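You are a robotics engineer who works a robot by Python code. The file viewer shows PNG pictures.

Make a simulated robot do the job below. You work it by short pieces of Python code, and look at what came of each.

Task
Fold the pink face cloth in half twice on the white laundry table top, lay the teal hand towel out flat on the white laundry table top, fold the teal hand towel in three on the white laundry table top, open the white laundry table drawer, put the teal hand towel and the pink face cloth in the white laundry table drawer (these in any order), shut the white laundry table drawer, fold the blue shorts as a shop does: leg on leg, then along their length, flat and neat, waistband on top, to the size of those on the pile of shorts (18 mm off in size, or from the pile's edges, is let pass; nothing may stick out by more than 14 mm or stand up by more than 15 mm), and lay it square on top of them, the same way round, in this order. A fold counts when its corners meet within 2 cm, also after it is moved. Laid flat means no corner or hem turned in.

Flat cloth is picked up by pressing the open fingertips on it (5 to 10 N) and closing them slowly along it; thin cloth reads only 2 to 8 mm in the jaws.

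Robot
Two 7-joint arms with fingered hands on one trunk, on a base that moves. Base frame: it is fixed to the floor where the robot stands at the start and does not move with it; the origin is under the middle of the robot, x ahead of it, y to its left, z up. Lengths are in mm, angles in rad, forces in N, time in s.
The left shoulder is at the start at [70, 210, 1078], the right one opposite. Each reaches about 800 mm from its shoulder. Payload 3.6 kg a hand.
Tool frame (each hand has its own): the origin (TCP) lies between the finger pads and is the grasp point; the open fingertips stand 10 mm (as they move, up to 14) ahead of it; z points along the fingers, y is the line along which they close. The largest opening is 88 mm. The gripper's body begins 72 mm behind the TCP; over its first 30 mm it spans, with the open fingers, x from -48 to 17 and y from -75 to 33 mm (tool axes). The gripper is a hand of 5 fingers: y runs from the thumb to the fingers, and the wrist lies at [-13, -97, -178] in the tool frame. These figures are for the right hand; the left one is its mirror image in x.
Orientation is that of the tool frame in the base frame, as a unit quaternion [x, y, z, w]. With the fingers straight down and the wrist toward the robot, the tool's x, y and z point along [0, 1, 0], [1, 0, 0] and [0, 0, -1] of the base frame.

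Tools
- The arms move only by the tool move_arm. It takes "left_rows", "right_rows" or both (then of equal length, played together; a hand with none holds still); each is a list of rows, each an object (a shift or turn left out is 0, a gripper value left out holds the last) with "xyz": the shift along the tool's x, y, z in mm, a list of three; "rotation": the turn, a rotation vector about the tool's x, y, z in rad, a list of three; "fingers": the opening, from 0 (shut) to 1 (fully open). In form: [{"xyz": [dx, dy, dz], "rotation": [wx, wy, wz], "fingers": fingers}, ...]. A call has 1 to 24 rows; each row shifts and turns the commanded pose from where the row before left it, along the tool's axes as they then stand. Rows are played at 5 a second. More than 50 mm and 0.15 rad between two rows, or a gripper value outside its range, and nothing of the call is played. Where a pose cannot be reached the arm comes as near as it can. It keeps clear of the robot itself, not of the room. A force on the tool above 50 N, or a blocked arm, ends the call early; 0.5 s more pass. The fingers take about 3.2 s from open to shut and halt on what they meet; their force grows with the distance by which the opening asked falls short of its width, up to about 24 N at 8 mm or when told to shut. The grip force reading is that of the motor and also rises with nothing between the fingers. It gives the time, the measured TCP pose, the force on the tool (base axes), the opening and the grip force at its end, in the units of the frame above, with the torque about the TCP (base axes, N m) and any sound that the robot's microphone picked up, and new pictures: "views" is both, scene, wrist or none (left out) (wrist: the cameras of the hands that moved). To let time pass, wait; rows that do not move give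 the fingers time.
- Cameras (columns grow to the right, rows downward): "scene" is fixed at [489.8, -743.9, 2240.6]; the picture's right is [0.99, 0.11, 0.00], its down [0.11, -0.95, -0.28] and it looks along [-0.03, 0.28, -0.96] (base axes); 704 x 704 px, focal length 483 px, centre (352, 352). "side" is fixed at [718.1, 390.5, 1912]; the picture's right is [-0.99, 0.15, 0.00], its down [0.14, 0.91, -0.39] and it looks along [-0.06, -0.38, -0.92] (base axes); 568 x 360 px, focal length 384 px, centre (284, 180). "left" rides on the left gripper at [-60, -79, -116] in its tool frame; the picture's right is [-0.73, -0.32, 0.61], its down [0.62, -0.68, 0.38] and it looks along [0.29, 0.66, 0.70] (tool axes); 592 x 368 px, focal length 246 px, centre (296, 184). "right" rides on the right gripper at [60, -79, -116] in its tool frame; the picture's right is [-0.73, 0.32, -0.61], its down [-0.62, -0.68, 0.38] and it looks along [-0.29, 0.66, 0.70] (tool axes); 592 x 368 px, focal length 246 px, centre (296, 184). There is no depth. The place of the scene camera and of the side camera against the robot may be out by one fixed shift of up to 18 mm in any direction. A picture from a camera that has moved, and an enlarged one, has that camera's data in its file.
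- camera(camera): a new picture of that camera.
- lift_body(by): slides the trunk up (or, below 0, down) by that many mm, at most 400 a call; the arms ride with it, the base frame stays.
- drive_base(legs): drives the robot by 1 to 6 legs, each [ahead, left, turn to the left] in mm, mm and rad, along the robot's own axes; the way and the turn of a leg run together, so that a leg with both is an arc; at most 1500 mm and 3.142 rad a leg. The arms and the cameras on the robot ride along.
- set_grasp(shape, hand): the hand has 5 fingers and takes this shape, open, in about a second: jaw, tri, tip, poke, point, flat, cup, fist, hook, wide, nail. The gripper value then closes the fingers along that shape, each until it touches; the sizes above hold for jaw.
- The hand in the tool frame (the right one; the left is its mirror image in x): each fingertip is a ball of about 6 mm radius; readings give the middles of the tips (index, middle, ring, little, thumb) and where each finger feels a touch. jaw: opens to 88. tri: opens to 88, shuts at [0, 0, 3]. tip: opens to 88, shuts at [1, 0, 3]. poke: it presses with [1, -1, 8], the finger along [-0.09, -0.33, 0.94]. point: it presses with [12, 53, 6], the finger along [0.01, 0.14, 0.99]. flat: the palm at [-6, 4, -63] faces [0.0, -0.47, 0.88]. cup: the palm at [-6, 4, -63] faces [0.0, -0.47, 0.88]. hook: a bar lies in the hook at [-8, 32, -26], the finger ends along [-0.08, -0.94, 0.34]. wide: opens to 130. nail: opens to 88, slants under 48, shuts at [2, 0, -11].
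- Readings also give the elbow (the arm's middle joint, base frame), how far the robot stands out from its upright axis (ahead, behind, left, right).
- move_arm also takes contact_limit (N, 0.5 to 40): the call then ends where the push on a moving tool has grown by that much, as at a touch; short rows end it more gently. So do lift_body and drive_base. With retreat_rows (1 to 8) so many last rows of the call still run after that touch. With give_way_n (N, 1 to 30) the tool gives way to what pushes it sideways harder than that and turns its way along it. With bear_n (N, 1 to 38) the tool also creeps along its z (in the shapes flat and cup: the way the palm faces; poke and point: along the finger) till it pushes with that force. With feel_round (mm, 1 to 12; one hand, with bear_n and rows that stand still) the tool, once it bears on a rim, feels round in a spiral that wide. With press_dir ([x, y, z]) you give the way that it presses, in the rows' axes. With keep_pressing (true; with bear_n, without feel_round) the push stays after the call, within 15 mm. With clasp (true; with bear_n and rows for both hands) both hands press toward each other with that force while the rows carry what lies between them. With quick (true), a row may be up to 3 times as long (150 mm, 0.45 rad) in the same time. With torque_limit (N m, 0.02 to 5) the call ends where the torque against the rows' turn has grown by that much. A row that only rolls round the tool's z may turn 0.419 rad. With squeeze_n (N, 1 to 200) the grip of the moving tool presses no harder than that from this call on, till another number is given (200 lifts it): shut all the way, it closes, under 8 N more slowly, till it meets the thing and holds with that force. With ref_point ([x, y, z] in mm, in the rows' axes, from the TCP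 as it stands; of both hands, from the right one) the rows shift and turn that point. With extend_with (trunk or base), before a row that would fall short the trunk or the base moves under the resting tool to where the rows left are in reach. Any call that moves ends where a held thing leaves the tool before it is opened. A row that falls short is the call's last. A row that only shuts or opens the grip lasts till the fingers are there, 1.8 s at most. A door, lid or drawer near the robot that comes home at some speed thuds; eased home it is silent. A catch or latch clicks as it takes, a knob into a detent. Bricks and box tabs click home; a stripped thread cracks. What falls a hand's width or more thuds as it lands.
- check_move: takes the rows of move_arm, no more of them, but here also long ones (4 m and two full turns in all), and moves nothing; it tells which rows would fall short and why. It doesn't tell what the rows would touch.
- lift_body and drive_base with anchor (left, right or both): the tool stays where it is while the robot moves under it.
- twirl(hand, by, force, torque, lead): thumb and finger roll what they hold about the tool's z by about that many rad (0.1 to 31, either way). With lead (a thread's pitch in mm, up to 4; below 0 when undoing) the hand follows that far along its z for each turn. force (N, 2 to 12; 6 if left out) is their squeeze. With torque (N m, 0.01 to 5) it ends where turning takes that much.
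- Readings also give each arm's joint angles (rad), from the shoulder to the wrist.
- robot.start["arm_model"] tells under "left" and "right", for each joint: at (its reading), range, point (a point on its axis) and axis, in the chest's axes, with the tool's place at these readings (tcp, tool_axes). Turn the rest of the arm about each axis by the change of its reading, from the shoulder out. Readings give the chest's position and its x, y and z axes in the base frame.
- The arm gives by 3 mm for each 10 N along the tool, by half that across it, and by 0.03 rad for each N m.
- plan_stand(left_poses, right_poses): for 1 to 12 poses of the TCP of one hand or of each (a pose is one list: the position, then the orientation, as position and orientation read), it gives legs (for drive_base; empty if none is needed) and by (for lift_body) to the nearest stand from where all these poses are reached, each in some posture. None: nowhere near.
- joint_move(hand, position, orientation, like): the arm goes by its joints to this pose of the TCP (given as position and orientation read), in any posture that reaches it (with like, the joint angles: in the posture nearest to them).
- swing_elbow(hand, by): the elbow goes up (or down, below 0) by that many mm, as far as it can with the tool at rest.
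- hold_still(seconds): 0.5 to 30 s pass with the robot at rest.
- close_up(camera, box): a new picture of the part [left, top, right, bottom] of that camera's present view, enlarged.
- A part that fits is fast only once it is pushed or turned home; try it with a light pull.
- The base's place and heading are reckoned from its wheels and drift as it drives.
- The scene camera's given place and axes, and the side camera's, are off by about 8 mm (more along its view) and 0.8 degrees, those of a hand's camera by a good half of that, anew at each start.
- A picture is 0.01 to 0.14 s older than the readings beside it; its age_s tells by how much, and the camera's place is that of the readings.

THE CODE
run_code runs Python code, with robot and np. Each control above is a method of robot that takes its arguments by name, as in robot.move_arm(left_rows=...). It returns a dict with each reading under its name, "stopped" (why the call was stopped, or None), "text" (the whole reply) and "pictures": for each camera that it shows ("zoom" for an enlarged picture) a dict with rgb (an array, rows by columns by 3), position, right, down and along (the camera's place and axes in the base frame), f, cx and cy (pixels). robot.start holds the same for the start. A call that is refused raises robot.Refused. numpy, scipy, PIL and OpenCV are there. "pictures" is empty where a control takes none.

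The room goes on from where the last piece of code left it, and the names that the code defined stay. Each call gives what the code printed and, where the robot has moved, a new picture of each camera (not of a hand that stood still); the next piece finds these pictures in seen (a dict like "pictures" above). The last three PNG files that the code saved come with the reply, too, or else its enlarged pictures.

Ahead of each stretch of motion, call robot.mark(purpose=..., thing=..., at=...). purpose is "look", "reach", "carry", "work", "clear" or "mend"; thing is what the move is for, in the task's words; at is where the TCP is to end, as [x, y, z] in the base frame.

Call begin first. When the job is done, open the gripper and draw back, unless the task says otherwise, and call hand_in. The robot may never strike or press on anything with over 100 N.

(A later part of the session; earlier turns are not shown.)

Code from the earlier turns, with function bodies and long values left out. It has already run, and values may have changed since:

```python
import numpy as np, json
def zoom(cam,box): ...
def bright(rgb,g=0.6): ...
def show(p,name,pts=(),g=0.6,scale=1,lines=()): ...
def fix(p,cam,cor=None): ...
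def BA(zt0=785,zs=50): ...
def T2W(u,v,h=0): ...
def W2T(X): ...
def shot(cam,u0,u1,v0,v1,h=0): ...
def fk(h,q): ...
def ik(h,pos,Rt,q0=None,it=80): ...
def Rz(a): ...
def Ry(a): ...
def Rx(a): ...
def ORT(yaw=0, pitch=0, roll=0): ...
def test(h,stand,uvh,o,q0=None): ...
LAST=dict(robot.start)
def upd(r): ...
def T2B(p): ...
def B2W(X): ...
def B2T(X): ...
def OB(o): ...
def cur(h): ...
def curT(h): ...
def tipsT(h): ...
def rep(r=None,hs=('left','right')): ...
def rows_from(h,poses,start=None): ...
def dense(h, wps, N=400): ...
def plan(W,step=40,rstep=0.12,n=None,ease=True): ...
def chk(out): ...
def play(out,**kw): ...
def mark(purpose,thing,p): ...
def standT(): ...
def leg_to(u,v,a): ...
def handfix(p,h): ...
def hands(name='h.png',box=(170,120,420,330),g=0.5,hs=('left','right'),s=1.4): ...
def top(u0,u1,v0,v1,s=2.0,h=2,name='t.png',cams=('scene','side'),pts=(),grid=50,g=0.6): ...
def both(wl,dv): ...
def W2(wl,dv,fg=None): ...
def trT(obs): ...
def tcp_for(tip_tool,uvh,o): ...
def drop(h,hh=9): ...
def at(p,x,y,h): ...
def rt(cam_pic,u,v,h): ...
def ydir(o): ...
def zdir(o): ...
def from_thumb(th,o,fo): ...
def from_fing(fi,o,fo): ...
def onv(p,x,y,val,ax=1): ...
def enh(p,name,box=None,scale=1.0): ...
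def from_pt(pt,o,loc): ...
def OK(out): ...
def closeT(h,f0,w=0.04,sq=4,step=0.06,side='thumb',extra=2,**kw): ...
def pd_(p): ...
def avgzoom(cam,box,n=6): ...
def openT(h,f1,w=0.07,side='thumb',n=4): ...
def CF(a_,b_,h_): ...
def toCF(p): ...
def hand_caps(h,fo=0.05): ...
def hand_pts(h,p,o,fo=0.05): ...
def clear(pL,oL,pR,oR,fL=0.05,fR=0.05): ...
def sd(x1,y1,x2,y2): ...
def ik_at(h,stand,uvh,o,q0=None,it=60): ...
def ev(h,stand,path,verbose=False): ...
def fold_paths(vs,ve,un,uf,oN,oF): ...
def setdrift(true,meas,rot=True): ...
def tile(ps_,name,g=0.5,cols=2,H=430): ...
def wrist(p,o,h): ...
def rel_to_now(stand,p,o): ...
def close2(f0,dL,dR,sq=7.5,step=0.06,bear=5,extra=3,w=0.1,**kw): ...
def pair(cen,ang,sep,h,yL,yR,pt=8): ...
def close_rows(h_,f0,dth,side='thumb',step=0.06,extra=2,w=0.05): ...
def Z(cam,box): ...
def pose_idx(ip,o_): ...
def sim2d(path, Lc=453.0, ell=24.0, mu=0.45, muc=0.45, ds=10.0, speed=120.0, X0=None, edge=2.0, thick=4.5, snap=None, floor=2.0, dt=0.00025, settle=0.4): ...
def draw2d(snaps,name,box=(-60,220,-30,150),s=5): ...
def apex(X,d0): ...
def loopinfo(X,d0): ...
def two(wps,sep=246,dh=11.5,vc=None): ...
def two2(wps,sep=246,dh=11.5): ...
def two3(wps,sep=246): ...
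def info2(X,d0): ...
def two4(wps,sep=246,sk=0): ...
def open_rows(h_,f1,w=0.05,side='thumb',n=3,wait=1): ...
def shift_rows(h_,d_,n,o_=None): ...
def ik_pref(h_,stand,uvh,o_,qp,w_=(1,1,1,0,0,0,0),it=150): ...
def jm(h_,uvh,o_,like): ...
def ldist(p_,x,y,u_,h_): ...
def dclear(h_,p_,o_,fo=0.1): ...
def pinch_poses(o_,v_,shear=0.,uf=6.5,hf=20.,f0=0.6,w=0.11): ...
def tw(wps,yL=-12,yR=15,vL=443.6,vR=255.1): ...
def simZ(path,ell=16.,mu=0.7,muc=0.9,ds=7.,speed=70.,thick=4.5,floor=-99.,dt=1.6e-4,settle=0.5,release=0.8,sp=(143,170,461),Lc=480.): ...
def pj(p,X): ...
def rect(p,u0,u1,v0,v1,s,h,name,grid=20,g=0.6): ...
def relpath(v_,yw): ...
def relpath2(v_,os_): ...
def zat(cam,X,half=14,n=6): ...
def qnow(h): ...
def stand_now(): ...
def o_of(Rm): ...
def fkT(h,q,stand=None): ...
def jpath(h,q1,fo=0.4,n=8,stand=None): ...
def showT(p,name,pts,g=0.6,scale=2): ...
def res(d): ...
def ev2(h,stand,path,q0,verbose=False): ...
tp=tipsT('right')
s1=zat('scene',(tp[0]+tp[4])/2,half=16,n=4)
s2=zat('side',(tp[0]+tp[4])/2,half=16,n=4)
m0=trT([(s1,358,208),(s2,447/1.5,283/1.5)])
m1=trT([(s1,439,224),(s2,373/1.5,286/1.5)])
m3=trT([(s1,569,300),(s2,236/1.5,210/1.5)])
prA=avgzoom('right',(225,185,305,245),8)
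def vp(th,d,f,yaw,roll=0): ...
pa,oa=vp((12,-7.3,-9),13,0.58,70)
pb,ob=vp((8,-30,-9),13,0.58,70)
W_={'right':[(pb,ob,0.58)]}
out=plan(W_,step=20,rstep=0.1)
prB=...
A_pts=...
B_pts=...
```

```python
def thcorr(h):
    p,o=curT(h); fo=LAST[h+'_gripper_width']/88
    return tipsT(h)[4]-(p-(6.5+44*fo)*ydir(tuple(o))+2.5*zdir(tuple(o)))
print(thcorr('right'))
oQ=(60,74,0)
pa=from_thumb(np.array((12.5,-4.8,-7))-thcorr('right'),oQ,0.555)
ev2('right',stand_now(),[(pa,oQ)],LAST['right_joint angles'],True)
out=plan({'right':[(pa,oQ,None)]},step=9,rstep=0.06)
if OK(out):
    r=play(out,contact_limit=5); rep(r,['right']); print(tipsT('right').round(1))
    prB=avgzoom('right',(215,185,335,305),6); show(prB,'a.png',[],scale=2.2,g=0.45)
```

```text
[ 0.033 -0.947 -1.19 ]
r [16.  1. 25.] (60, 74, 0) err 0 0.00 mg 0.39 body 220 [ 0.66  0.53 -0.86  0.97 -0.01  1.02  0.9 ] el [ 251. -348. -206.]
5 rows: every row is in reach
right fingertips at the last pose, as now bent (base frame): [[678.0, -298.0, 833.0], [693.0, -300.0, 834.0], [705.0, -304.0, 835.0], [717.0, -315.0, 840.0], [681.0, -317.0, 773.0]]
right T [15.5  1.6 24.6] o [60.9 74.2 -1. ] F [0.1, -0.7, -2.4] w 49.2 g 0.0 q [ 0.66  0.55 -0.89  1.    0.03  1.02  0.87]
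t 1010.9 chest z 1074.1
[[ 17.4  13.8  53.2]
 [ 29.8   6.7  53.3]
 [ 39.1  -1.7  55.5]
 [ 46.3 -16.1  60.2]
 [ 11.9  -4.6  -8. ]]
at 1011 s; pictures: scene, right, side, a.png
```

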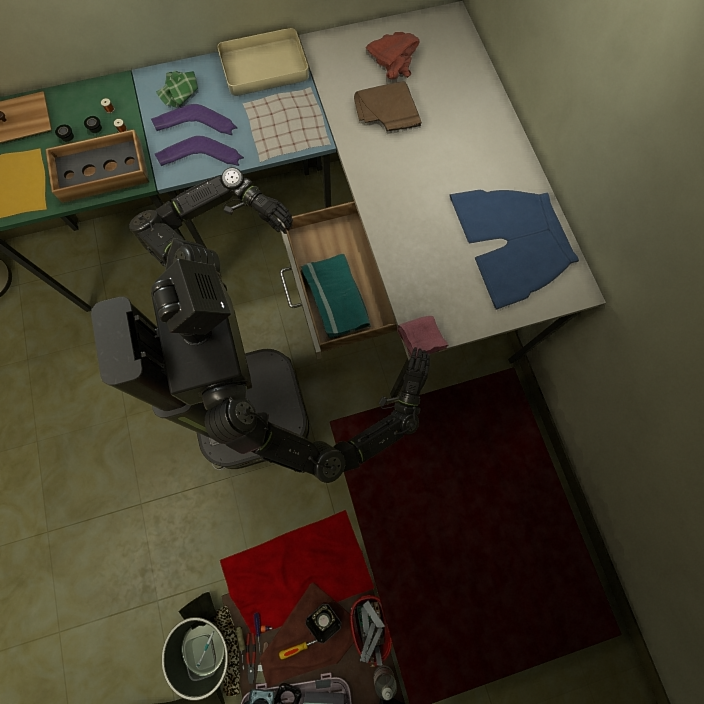

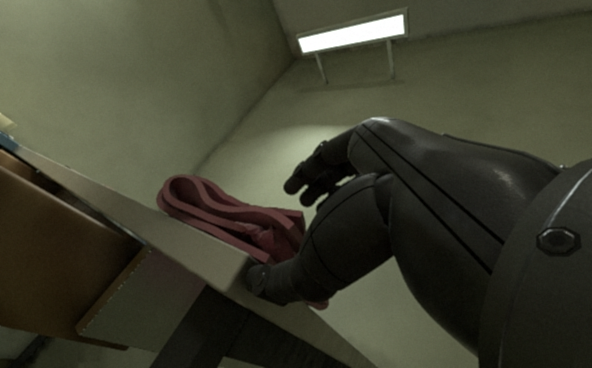

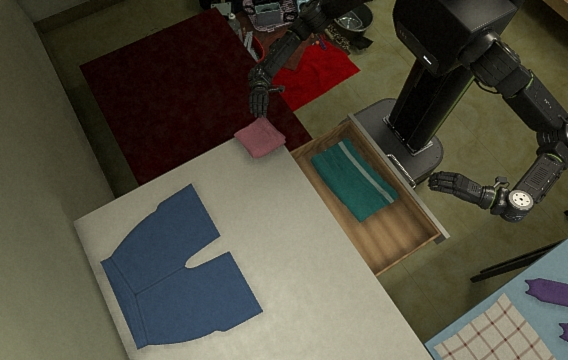

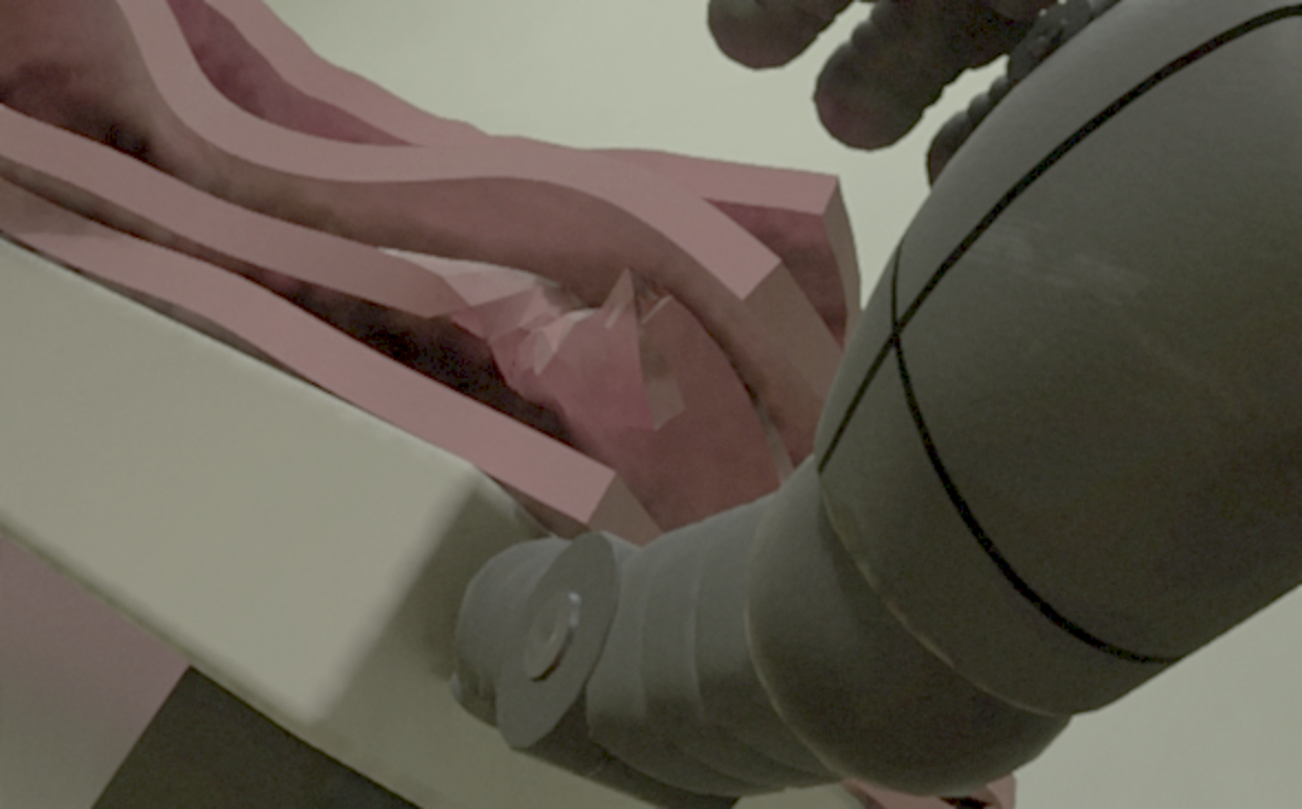

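```python
tc=thcorr('right'); 
ps=[]
for f_,th,pt in [(0.49,(12,-4.8,-6),74),(0.43,(12,-4.8,-4.5),74),(0.37,(12,-4.8,-3.5),74),(0.31,(12,-4.8,-3),74),(0.25,(12,-4.8,-2),72),(0.19,(12,-4.8,-0.5),69),(0.13,(12,-4.6,1.5),66),(0.07,(12,-4.4,3),65),(0,(12,-4.2,4),65),(0,(12,-4.2,4),65)]:
    o=(60,pt,0); ps.append((T2B(from_thumb(np.array(th)-tc,o,max(f_,0.11))),OB(o),f_))
out={'right_rows':rows_from('right',ps)}
if OK(out):
    mark('work','pink face cloth',(12,-20,15))
    r=play(out,squeeze_n=4); rep(r,['right']); print(tipsT('right').round(1)); print(r['text'][-900:])
    prB=avgzoom('right',(215,175,335,295),6); show(prB,'a.png',[],scale=2.2,g=0.45)
```

```text
10 rows: every row is in reach
right fingertips at the last pose, as now bent (base frame): [[678.0, -297.0, 824.0], [693.0, -299.0, 824.0], [706.0, -302.0, 826.0], [717.0, -312.0, 832.0], [679.0, -325.0, 766.0]]
right T [14.3 -1.1 17.1] o [59.6 65.1  0.3] F [0.9, -0.1, -1.3] w 23.7 g 2.9 q [ 0.69  0.64 -0.96  1.12 -0.02  0.85  0.96]
t 1013.5 chest z 1074.1
[[ 15.2   9.3  31.1]
 [ 28.    2.9  32. ]
 [ 37.1  -7.4  29. ]
 [ 44.  -21.8  35.2]
 [ 12.2  -6.6   3.9]]
2.2]]
left_joint angles: [-0.834, 0.794, 0.887, 1.974, 2.459, -1.203, -1.414]
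left_elbow: [-154.0, -47.0, 927.0]
right_position: [681.2, -312.7, 797.1]
right_orientation: [0.055, 0.841, 0.537, 0.034]
right_force: [0.9, -0.1, -1.3]
right_ft_torque: [0.24, -0.05, 0.15]
right_gripper_width: 23.7
right_grasp_force: 2.9
right_shape: jaw
right_fingertips: [[4.4, 16.7, 2.7], [-9.9, 17.9, 3.1], [-22.9, 13.4, 0.4], [-36.1, 15.3, -10.3], [-1.0, -14.4, 0.3]]
right_joint angles: [0.688, 0.644, -0.963, 1.121, -0.024, 0.852, 0.956]
right_elbow: [449.0, -684.0, 884.0]
right joints allow a turn about the tool's z of: [4.538, -0.873]
trunk travel left (down, up): [-610.0, 330.0]
robot x, y, heading: [76.2, -434.2, 0.397]
stands out: [640.0, 270.0, 590.0, 450.0]
chest position: [77.7, -431.4, 1074.1]
chest axes: [[0.9237, 0.3831, -0.0015], [-0.3831, 0.9237, -0.0006], [0.0011, 0.0011, 1.0]]
stops so far: 1
at 1014 s; pictures: scene, right, side, a.png
```

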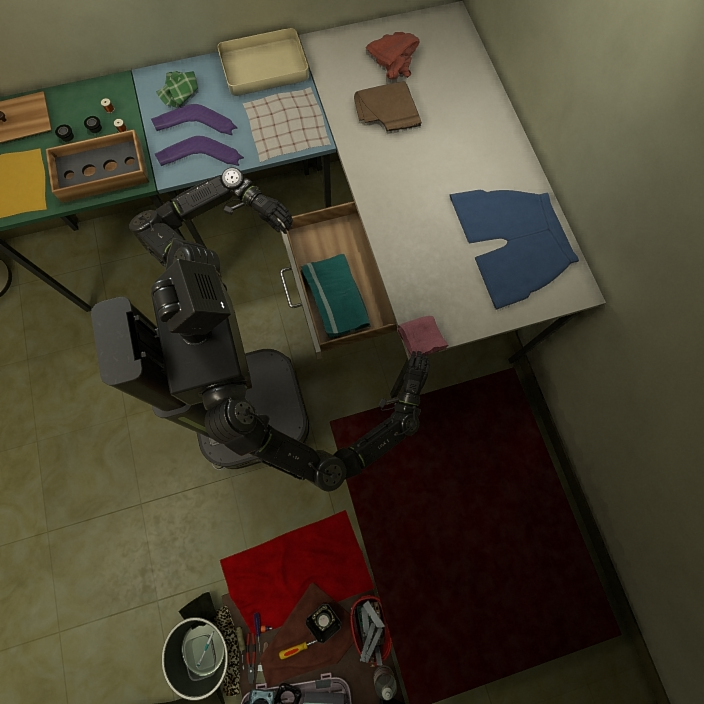

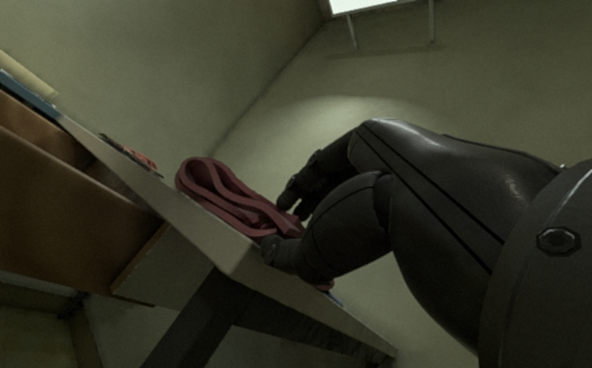

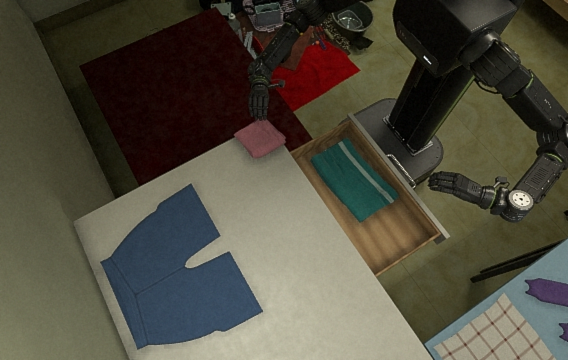

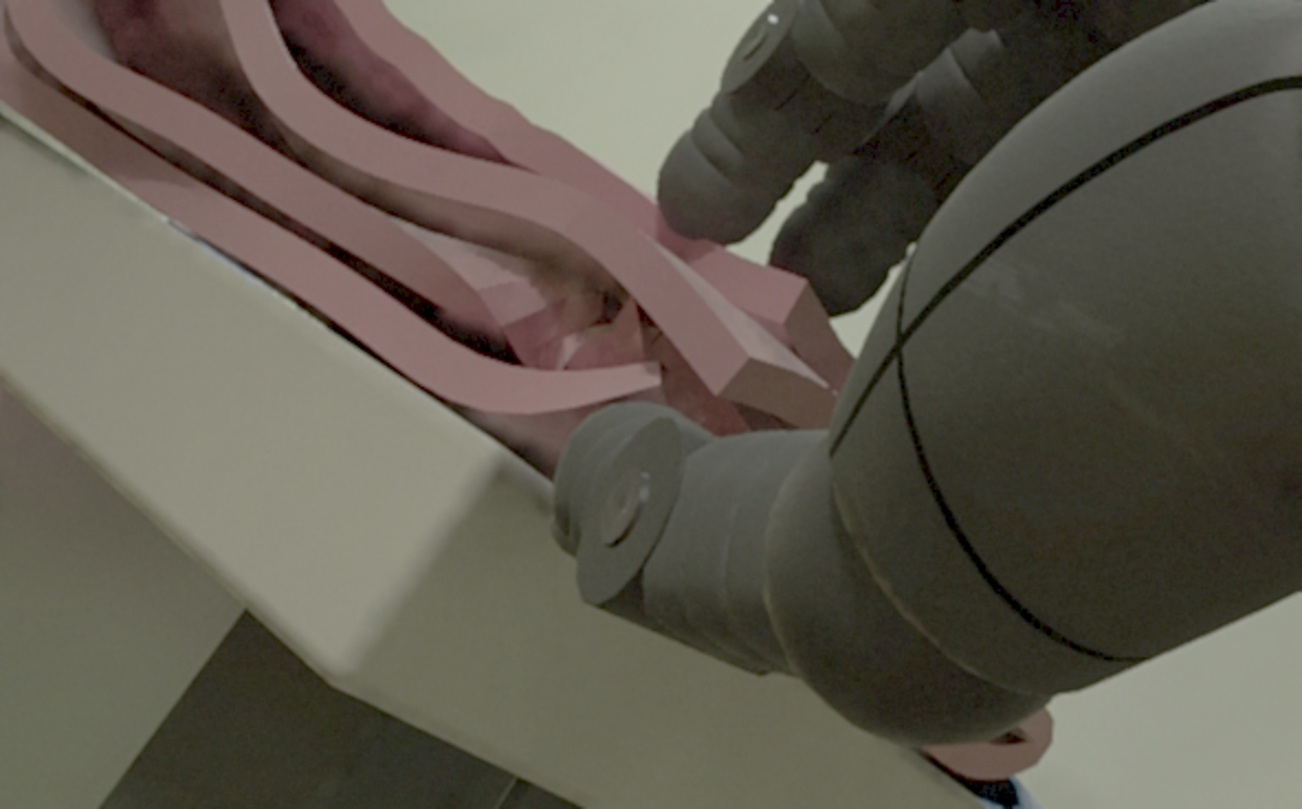

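```python
k1=avgzoom('side',(228,108,292,164),4)
r=play({'right_rows':[{'xyz':[0,0,0]}]*2}); rep(r,['right']); print(tipsT('right').round(1))
prB=avgzoom('right',(215,175,335,295),6); show(prB,'a.png',[],scale=2.2,g=0.45)
```

```text
right T [14.1 -1.5 17.1] o [59.6 65.1  0.3] F [1.0, -1.1, -1.0] w 18.0 g 2.8 q [ 0.69  0.64 -0.96  1.12 -0.02  0.85  0.96]
t 1014.5 chest z 1074.1
[[ 14.4   8.7  29.6]
 [ 28.5   1.9  30.5]
 [ 35.8  -9.6  26.6]
 [ 43.7 -22.9  33.1]
 [ 12.4  -4.    5.3]]
at 1015 s; pictures: scene, right, side, a.png
```

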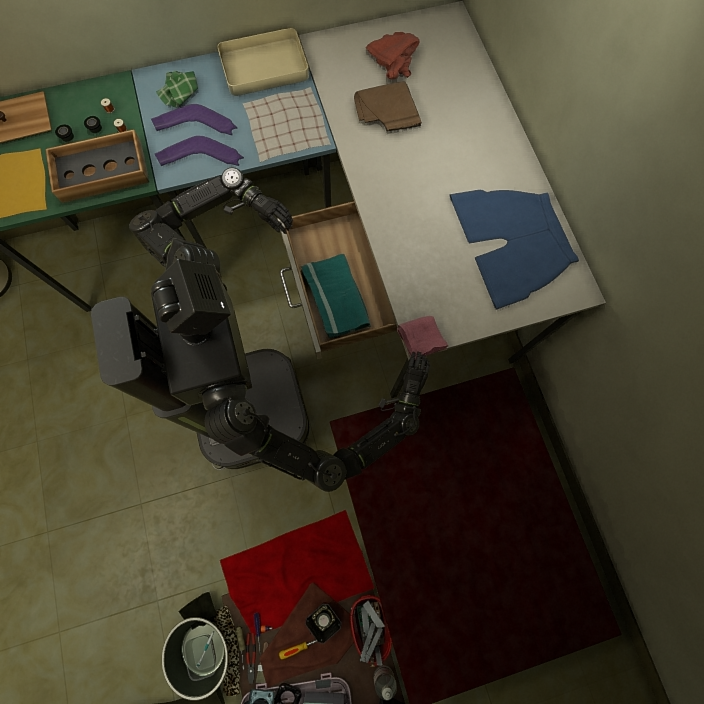

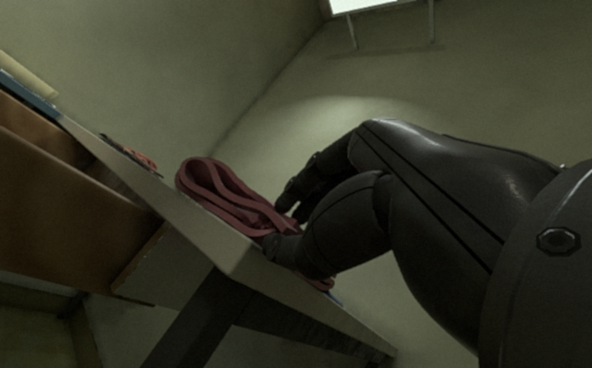

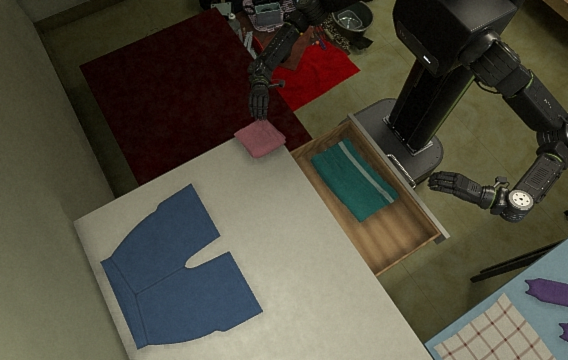

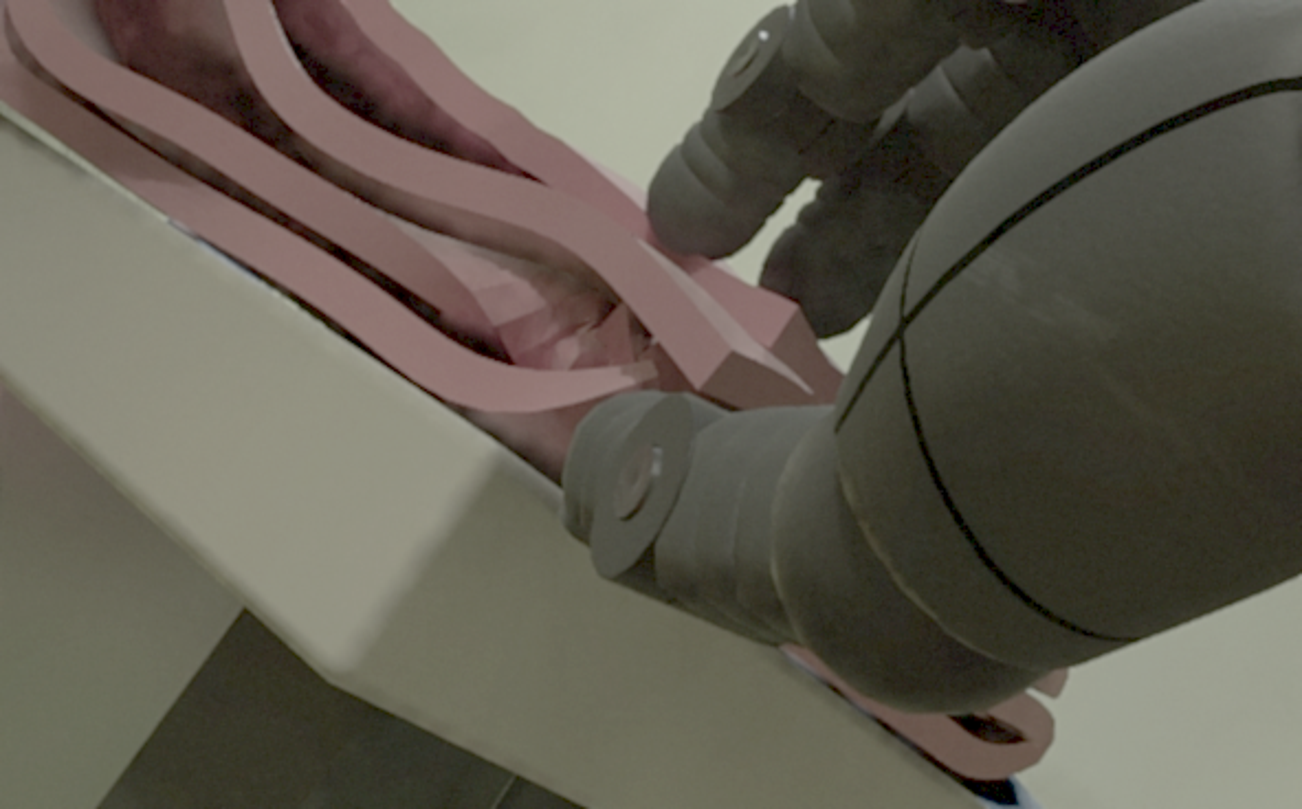

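```python
k1=avgzoom('side',(228,108,292,164),4); k0=avgzoom('scene',(390,308,455,368),4)
r=play({'right_rows':shift_rows('right',(-2,-6,0.5),3)}); rep(r,['right']); print(tipsT('right').round(1))
prB=avgzoom('right',(165,140,345,300),6); show(prB,'a.png',[],scale=2.2,g=0.45)
k2=avgzoom('side',(228,108,292,164),4); k3=avgzoom('scene',(390,308,455,368),4)
def diffim(pa,pb):
    a_=bright(pa['rgb'],0.6).astype(float).mean(2); b_=bright(pb['rgb'],0.6).astype(float).mean(2)
    return np.dstack([a_,b_,b_]).astype(np.uint8)
tile([{'rgb':diffim(k1,k2)},{'rgb':diffim(k0,k3)}],'b.png',H=700,g=1)
```

```text
right T [11.6 -6.8 18.3] o [59.6 65.1  0.3] F [0.7, 0.5, -1.4] w 12.9 g 2.7 q [ 0.68  0.66 -0.96  1.13 -0.02  0.86  0.96]
t 1015.8 chest z 1074.1
[[ 11.5   2.   28.4]
 [ 24.1  -4.   29.1]
 [ 33.2 -15.8  25.3]
 [ 40.1 -29.3  31.5]
 [ 10.5  -8.7   9.4]]
at 1016 s; pictures: scene, right, side, a.png, b.png
```

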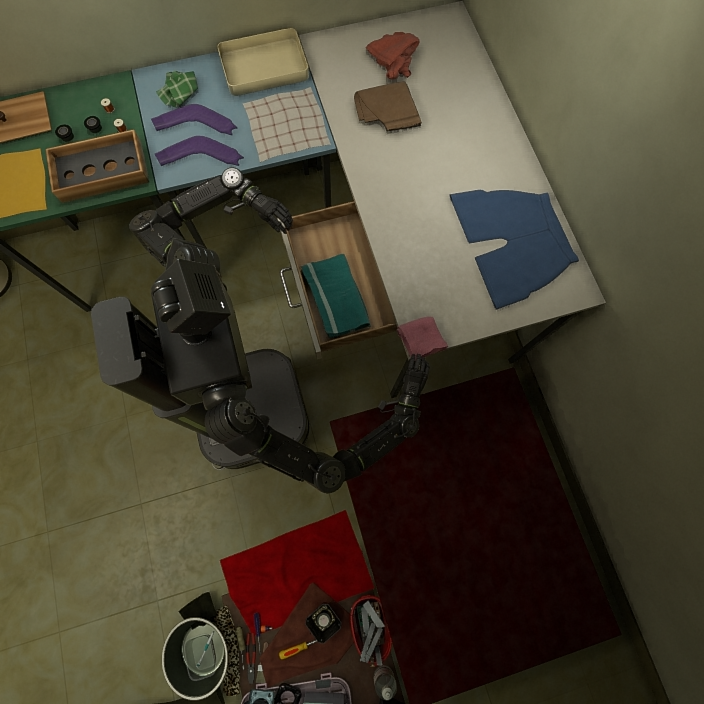

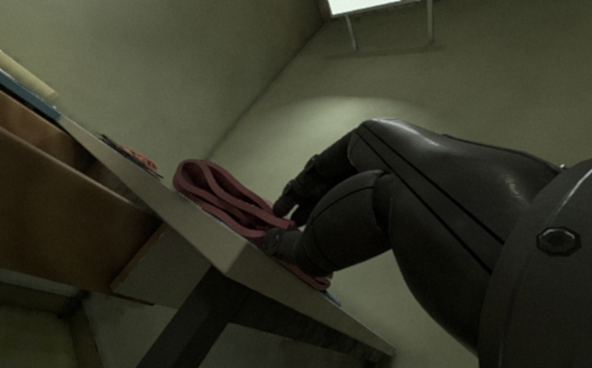

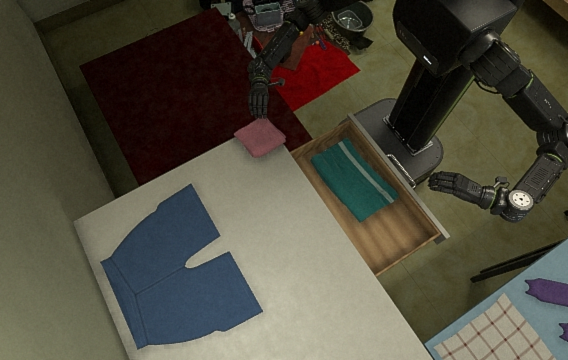

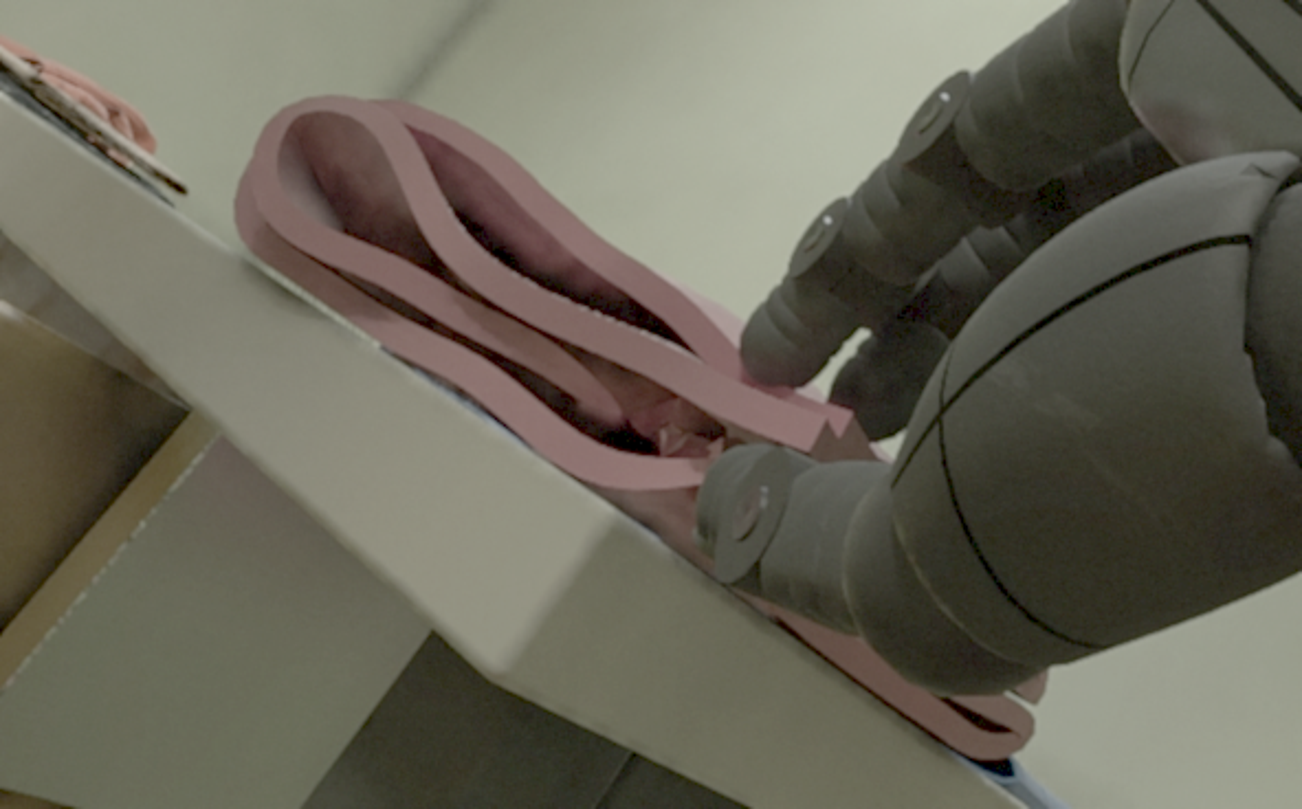

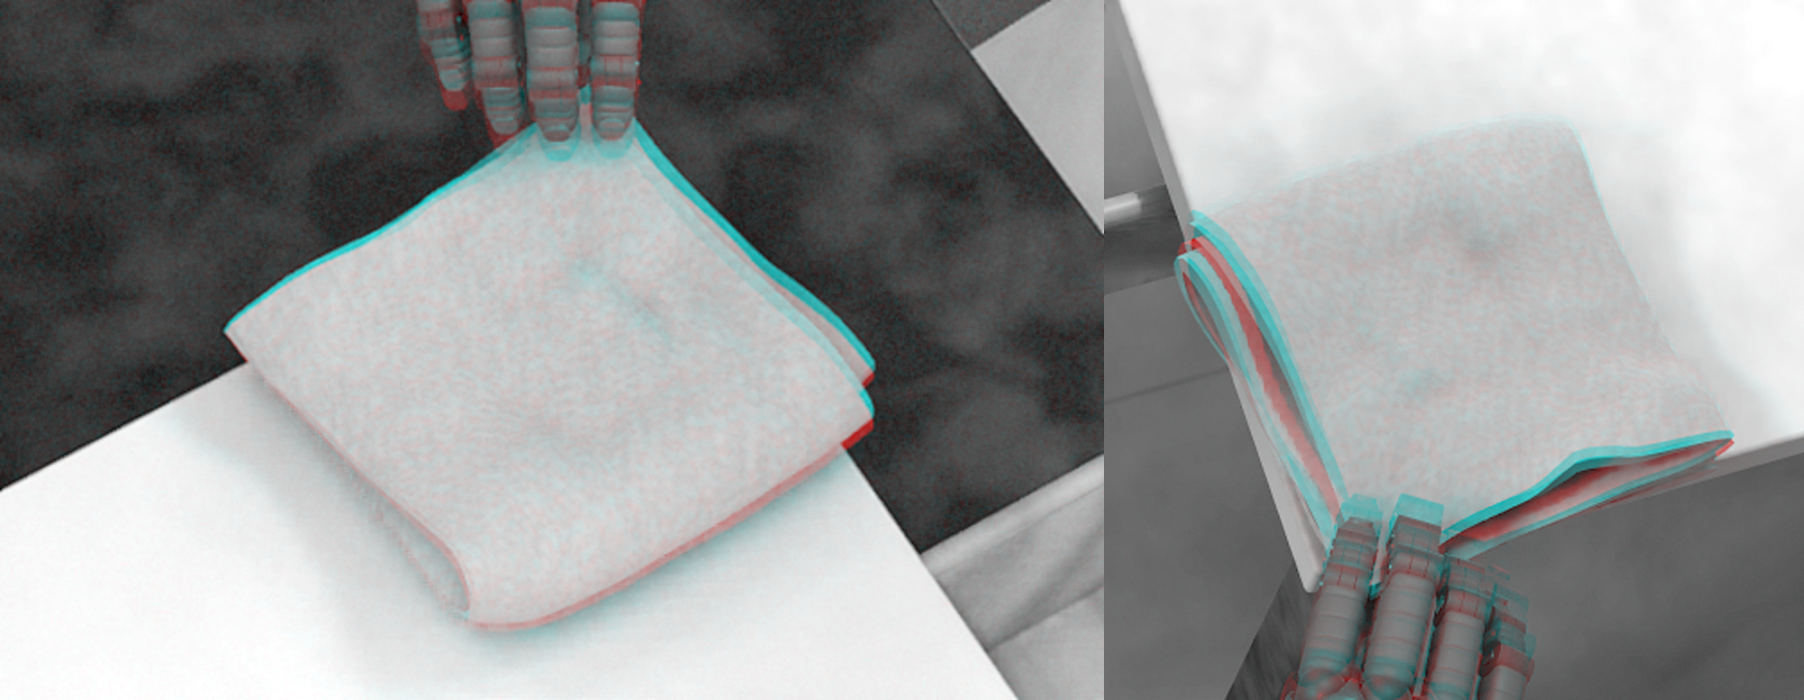

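```python
mark('mend','pink face cloth',(14,3,24))
p0,o0=curT('right')
out=plan({'right':[(p0+[0.3,0,7],tuple(o0),None),(p0+[2.5,9.5,8],tuple(o0),None)]},step=5)
if OK(out):
    r=play(out); rep(r,['right']); print(tipsT('right').round(1))
    prB=avgzoom('right',(185,170,345,310),6); show(prB,'a.png',[T2W(3.2,2.7,-0.3)],scale=2.2,g=0.45)
    k2=avgzoom('side',(228,108,292,164),4); k3=avgzoom('scene',(390,308,455,368),4)
    tile([{'rgb':diffim(k1,k2)},{'rgb':diffim(k0,k3)}],'b.png',H=700,g=1)
```

```text
5 rows: every row is in reach
right fingertips at the last pose, as now bent (base frame): [[676.0, -301.0, 815.0], [691.0, -302.0, 817.0], [703.0, -309.0, 813.0], [715.0, -319.0, 819.0], [680.0, -312.0, 797.0]]
right T [14.8  2.5 26.1] o [59.6 65.1  0.3] F [0.0, 0.3, -2.3] w 8.1 g 4.0 q [ 0.69  0.65 -0.96  1.16 -0.02  0.82  0.97]
t 1017.5 chest z 1074.1
[[ 13.8  10.9  33. ]
 [ 26.8   3.8  35. ]
 [ 35.4  -7.2  30.2]
 [ 43.1 -20.3  37. ]
 [ 13.9   1.1  18.5]]
at 1017 s; pictures: scene, right, side, a.png, b.png
```

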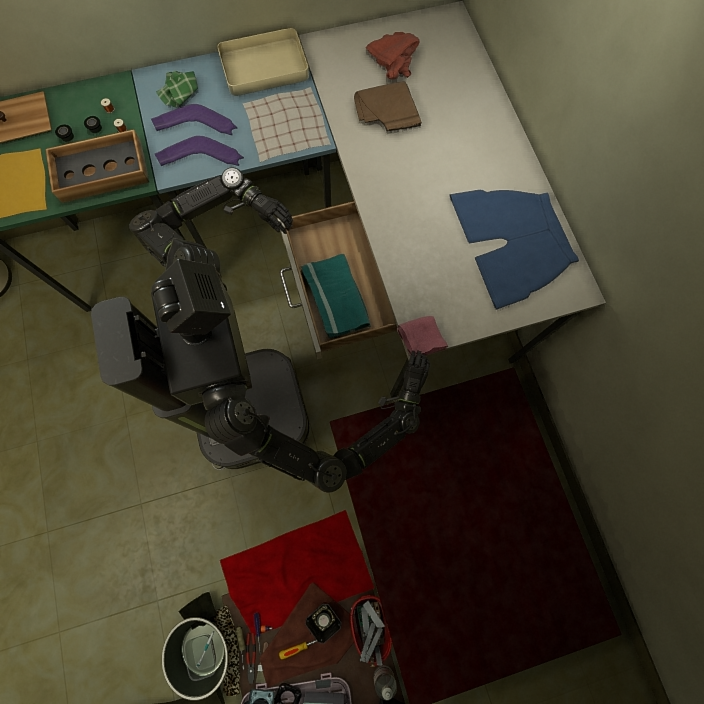

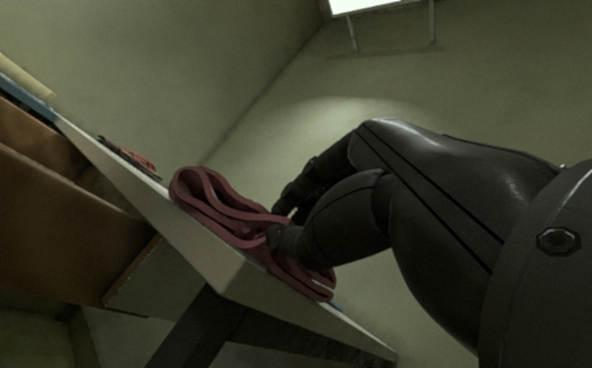

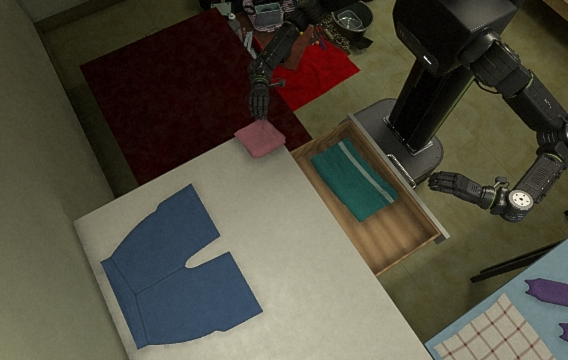

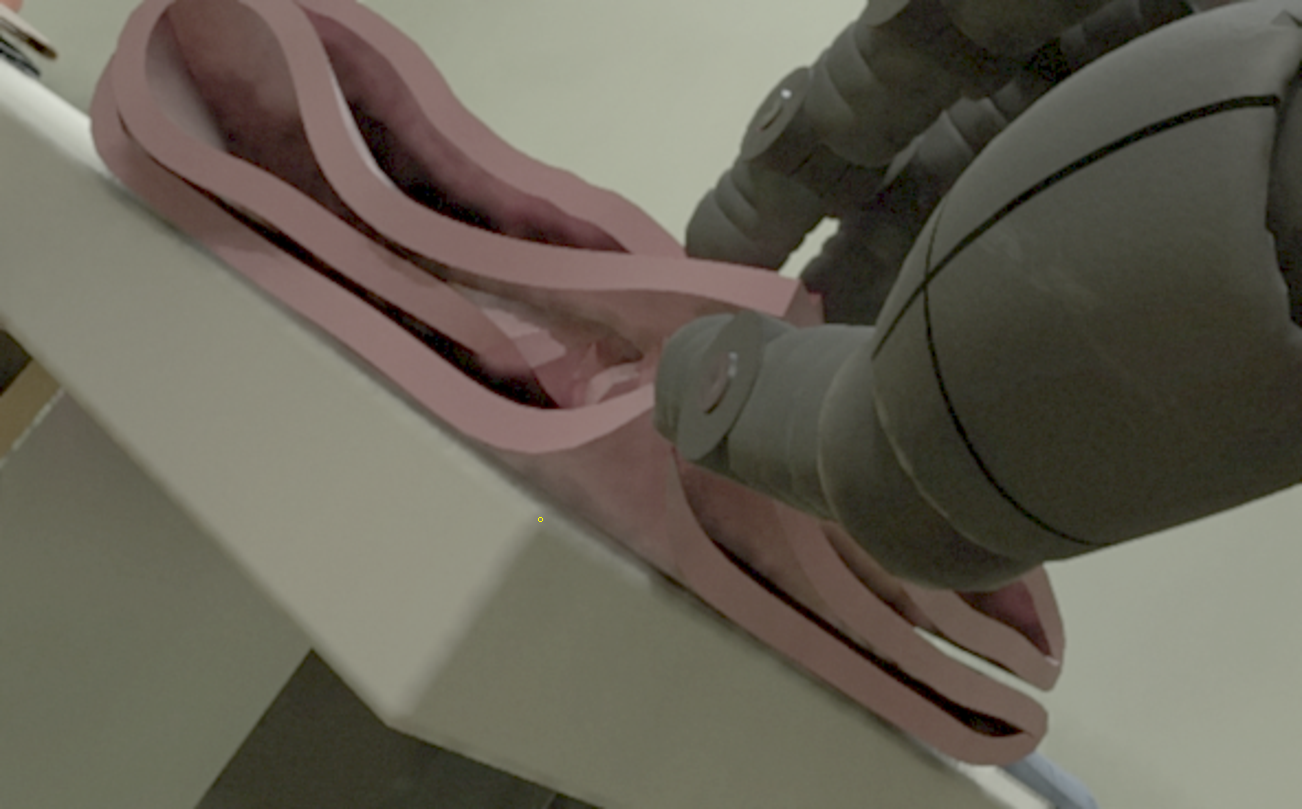

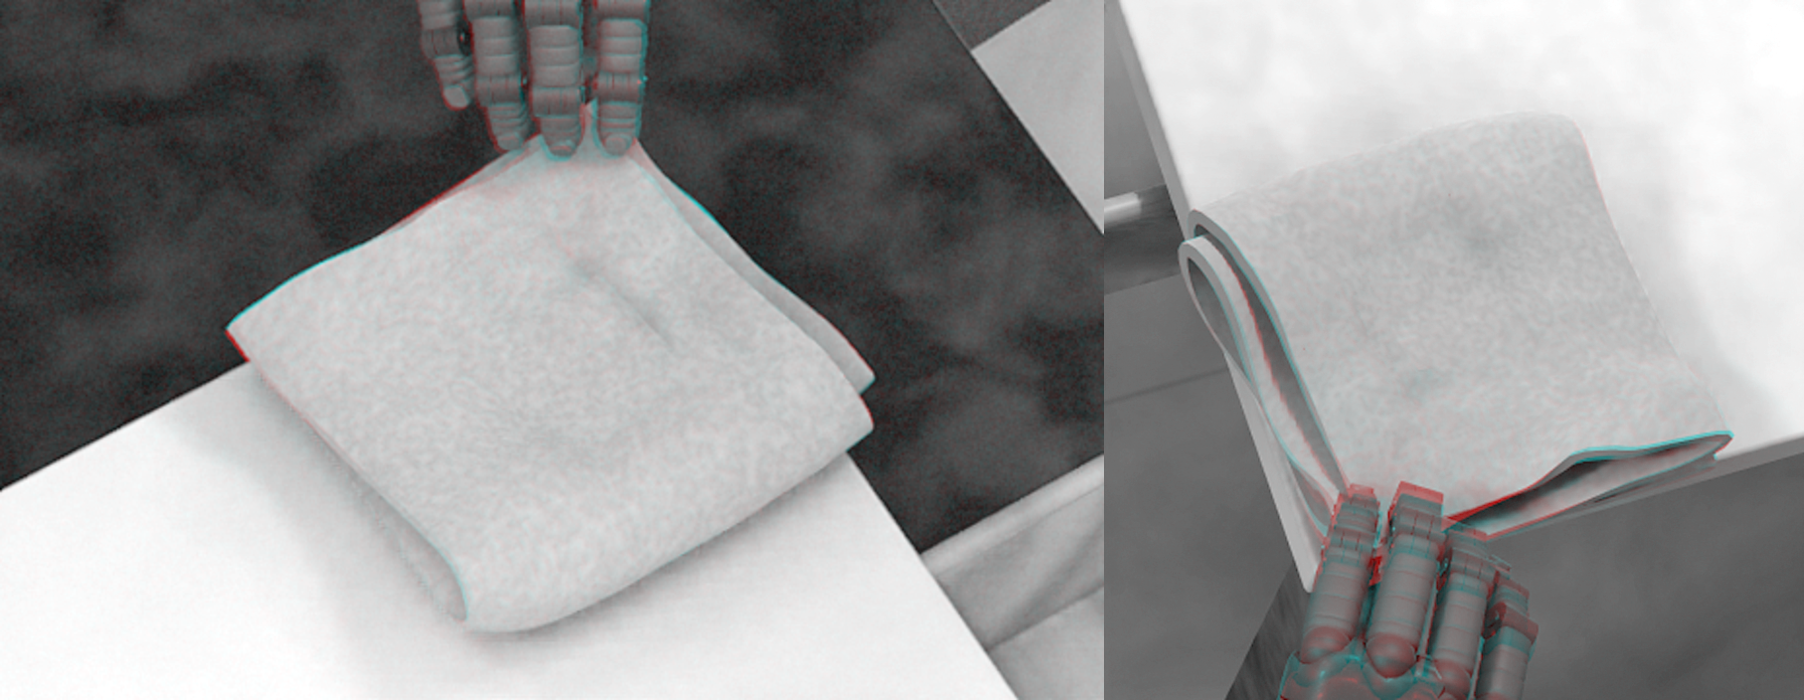

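```python
rows=open_rows('right',0.3,w=0.09,side='thumb',n=3,wait=0)+shift_rows('right',(0,0,-9.3),3)+[{'xyz':[0,0,0]}]
r=play({'right_rows':rows}); rep(r,['right']); print(tipsT('right').round(1))
prB=avgzoom('right',(185,170,345,310),6); show(prB,'a.png',[T2W(3.2,2.7,-0.3)],scale=2.2,g=0.45)
```

```text
right T [16.6  6.  25.9] o [59.8 65.1  0.1] F [0.2, -0.7, -1.2] w 26.4 g 0.1 q [ 0.7   0.64 -0.96  1.15 -0.03  0.82  0.97]
t 1019.0 chest z 1074.1
[[ 17.7  18.3  41.8]
 [ 29.3  11.   42.2]
 [ 40.7   1.8  44.4]
 [ 48.  -12.6  49.6]
 [ 13.4   0.7   7.5]]
at 1019 s; pictures: scene, right, side, a.png
```

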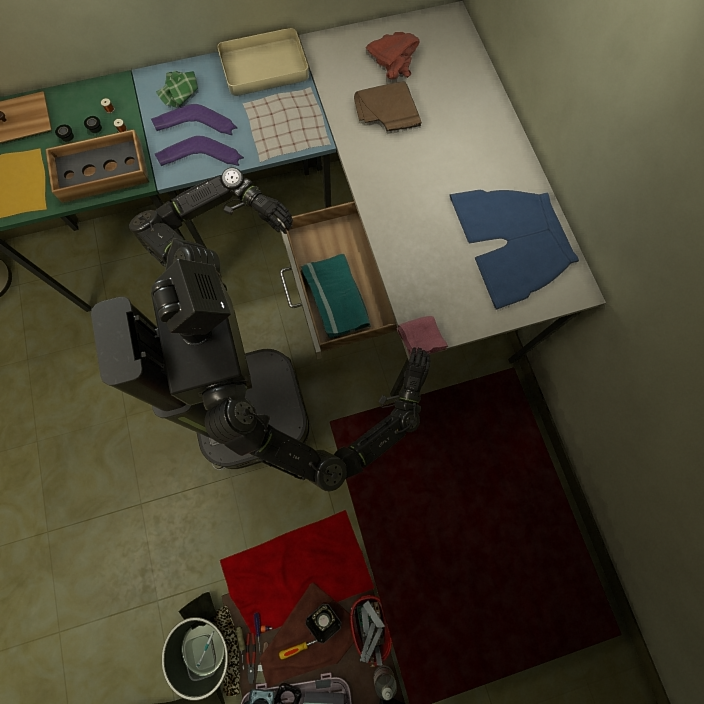

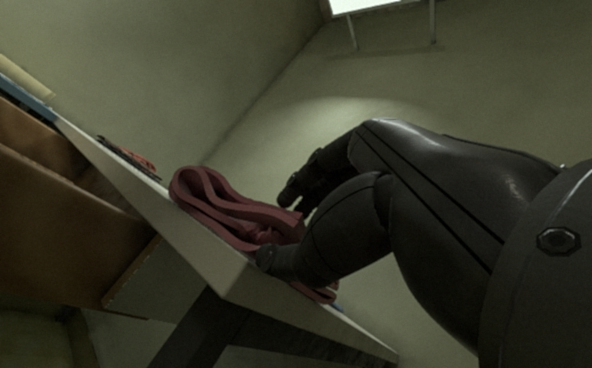

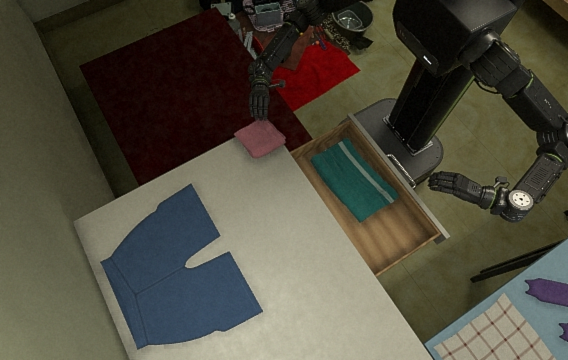

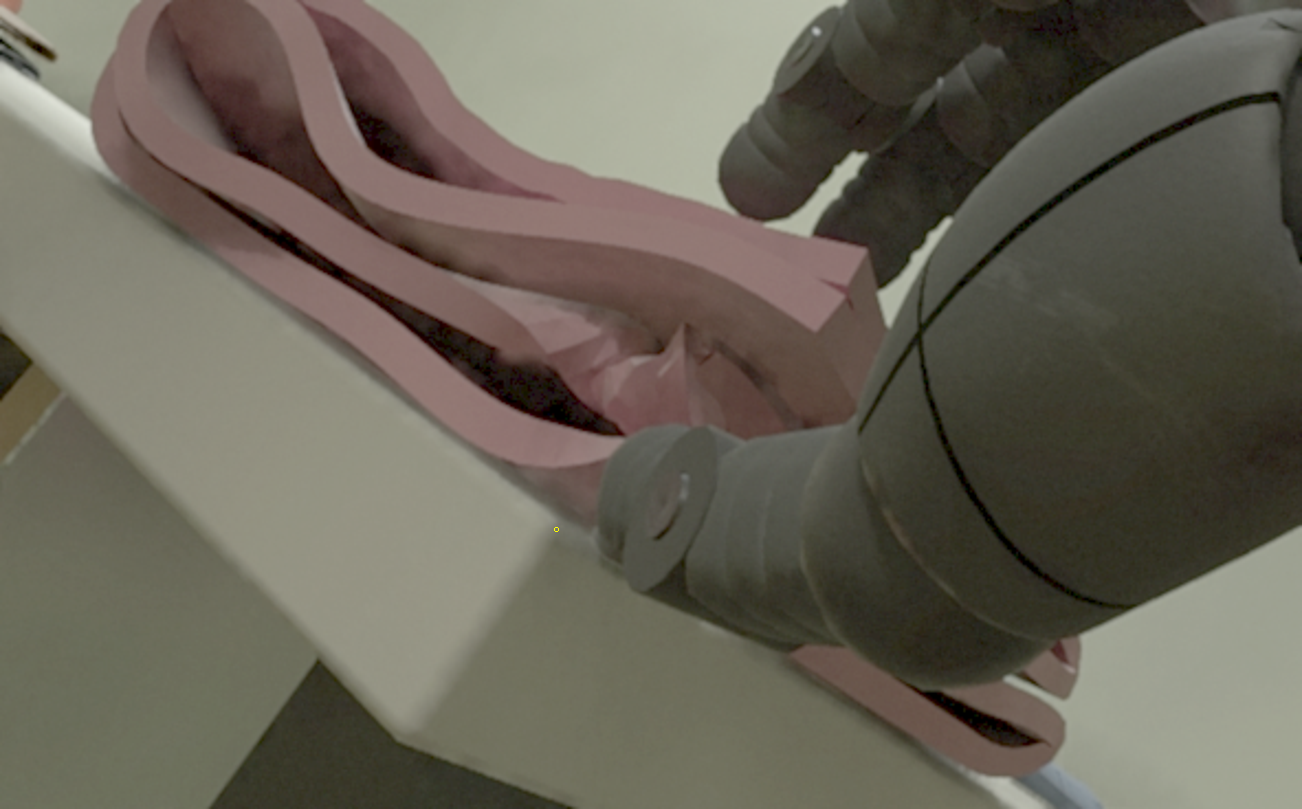

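```python
p0,o0=curT('right')
out=plan({'right':[(p0+[-3,-7,-2],tuple(o0),None),(p0+[-5,-17,0],tuple(o0),None),(p0+[-5,-17,9],tuple(o0),None)]},step=6)
if OK(out):
    r=play(out); rep(r,['right']); print(tipsT('right').round(1))
    prC=avgzoom('right',(185,170,345,310),6); show(prC,'a.png',[T2W(3.2,2.7,-0.3),T2W(8.8,-4.5,3.2),T2W(8,-8,23.7),T2W(22.1,4.5,12.8)],scale=2.2,g=0.45)
    k3=avgzoom('scene',(398,335,428,365),6); show(k3,'b.png',g=0.5)
```

```text
7 rows: every row is in reach
right fingertips at the last pose, as now bent (base frame): [[679.0, -312.0, 830.0], [693.0, -314.0, 830.0], [706.0, -318.0, 832.0], [718.0, -328.0, 837.0], [682.0, -330.0, 795.0]]
right T [ 11.7 -11.2  33.8] o [59.6 65.1  0.3] F [0.5, 0.2, -2.2] w 27.6 g 0.0 q [ 0.69  0.7  -0.96  1.19 -0.02  0.83  0.99]
t 1021.0 chest z 1074.1
[[ 12.8   1.2  49.8]
 [ 24.4  -6.2  50.1]
 [ 35.8 -15.4  52.3]
 [ 43.1 -29.8  57.5]
 [  8.5 -16.4  15.4]]
at 1021 s; pictures: scene, right, side, a.png, b.png
```

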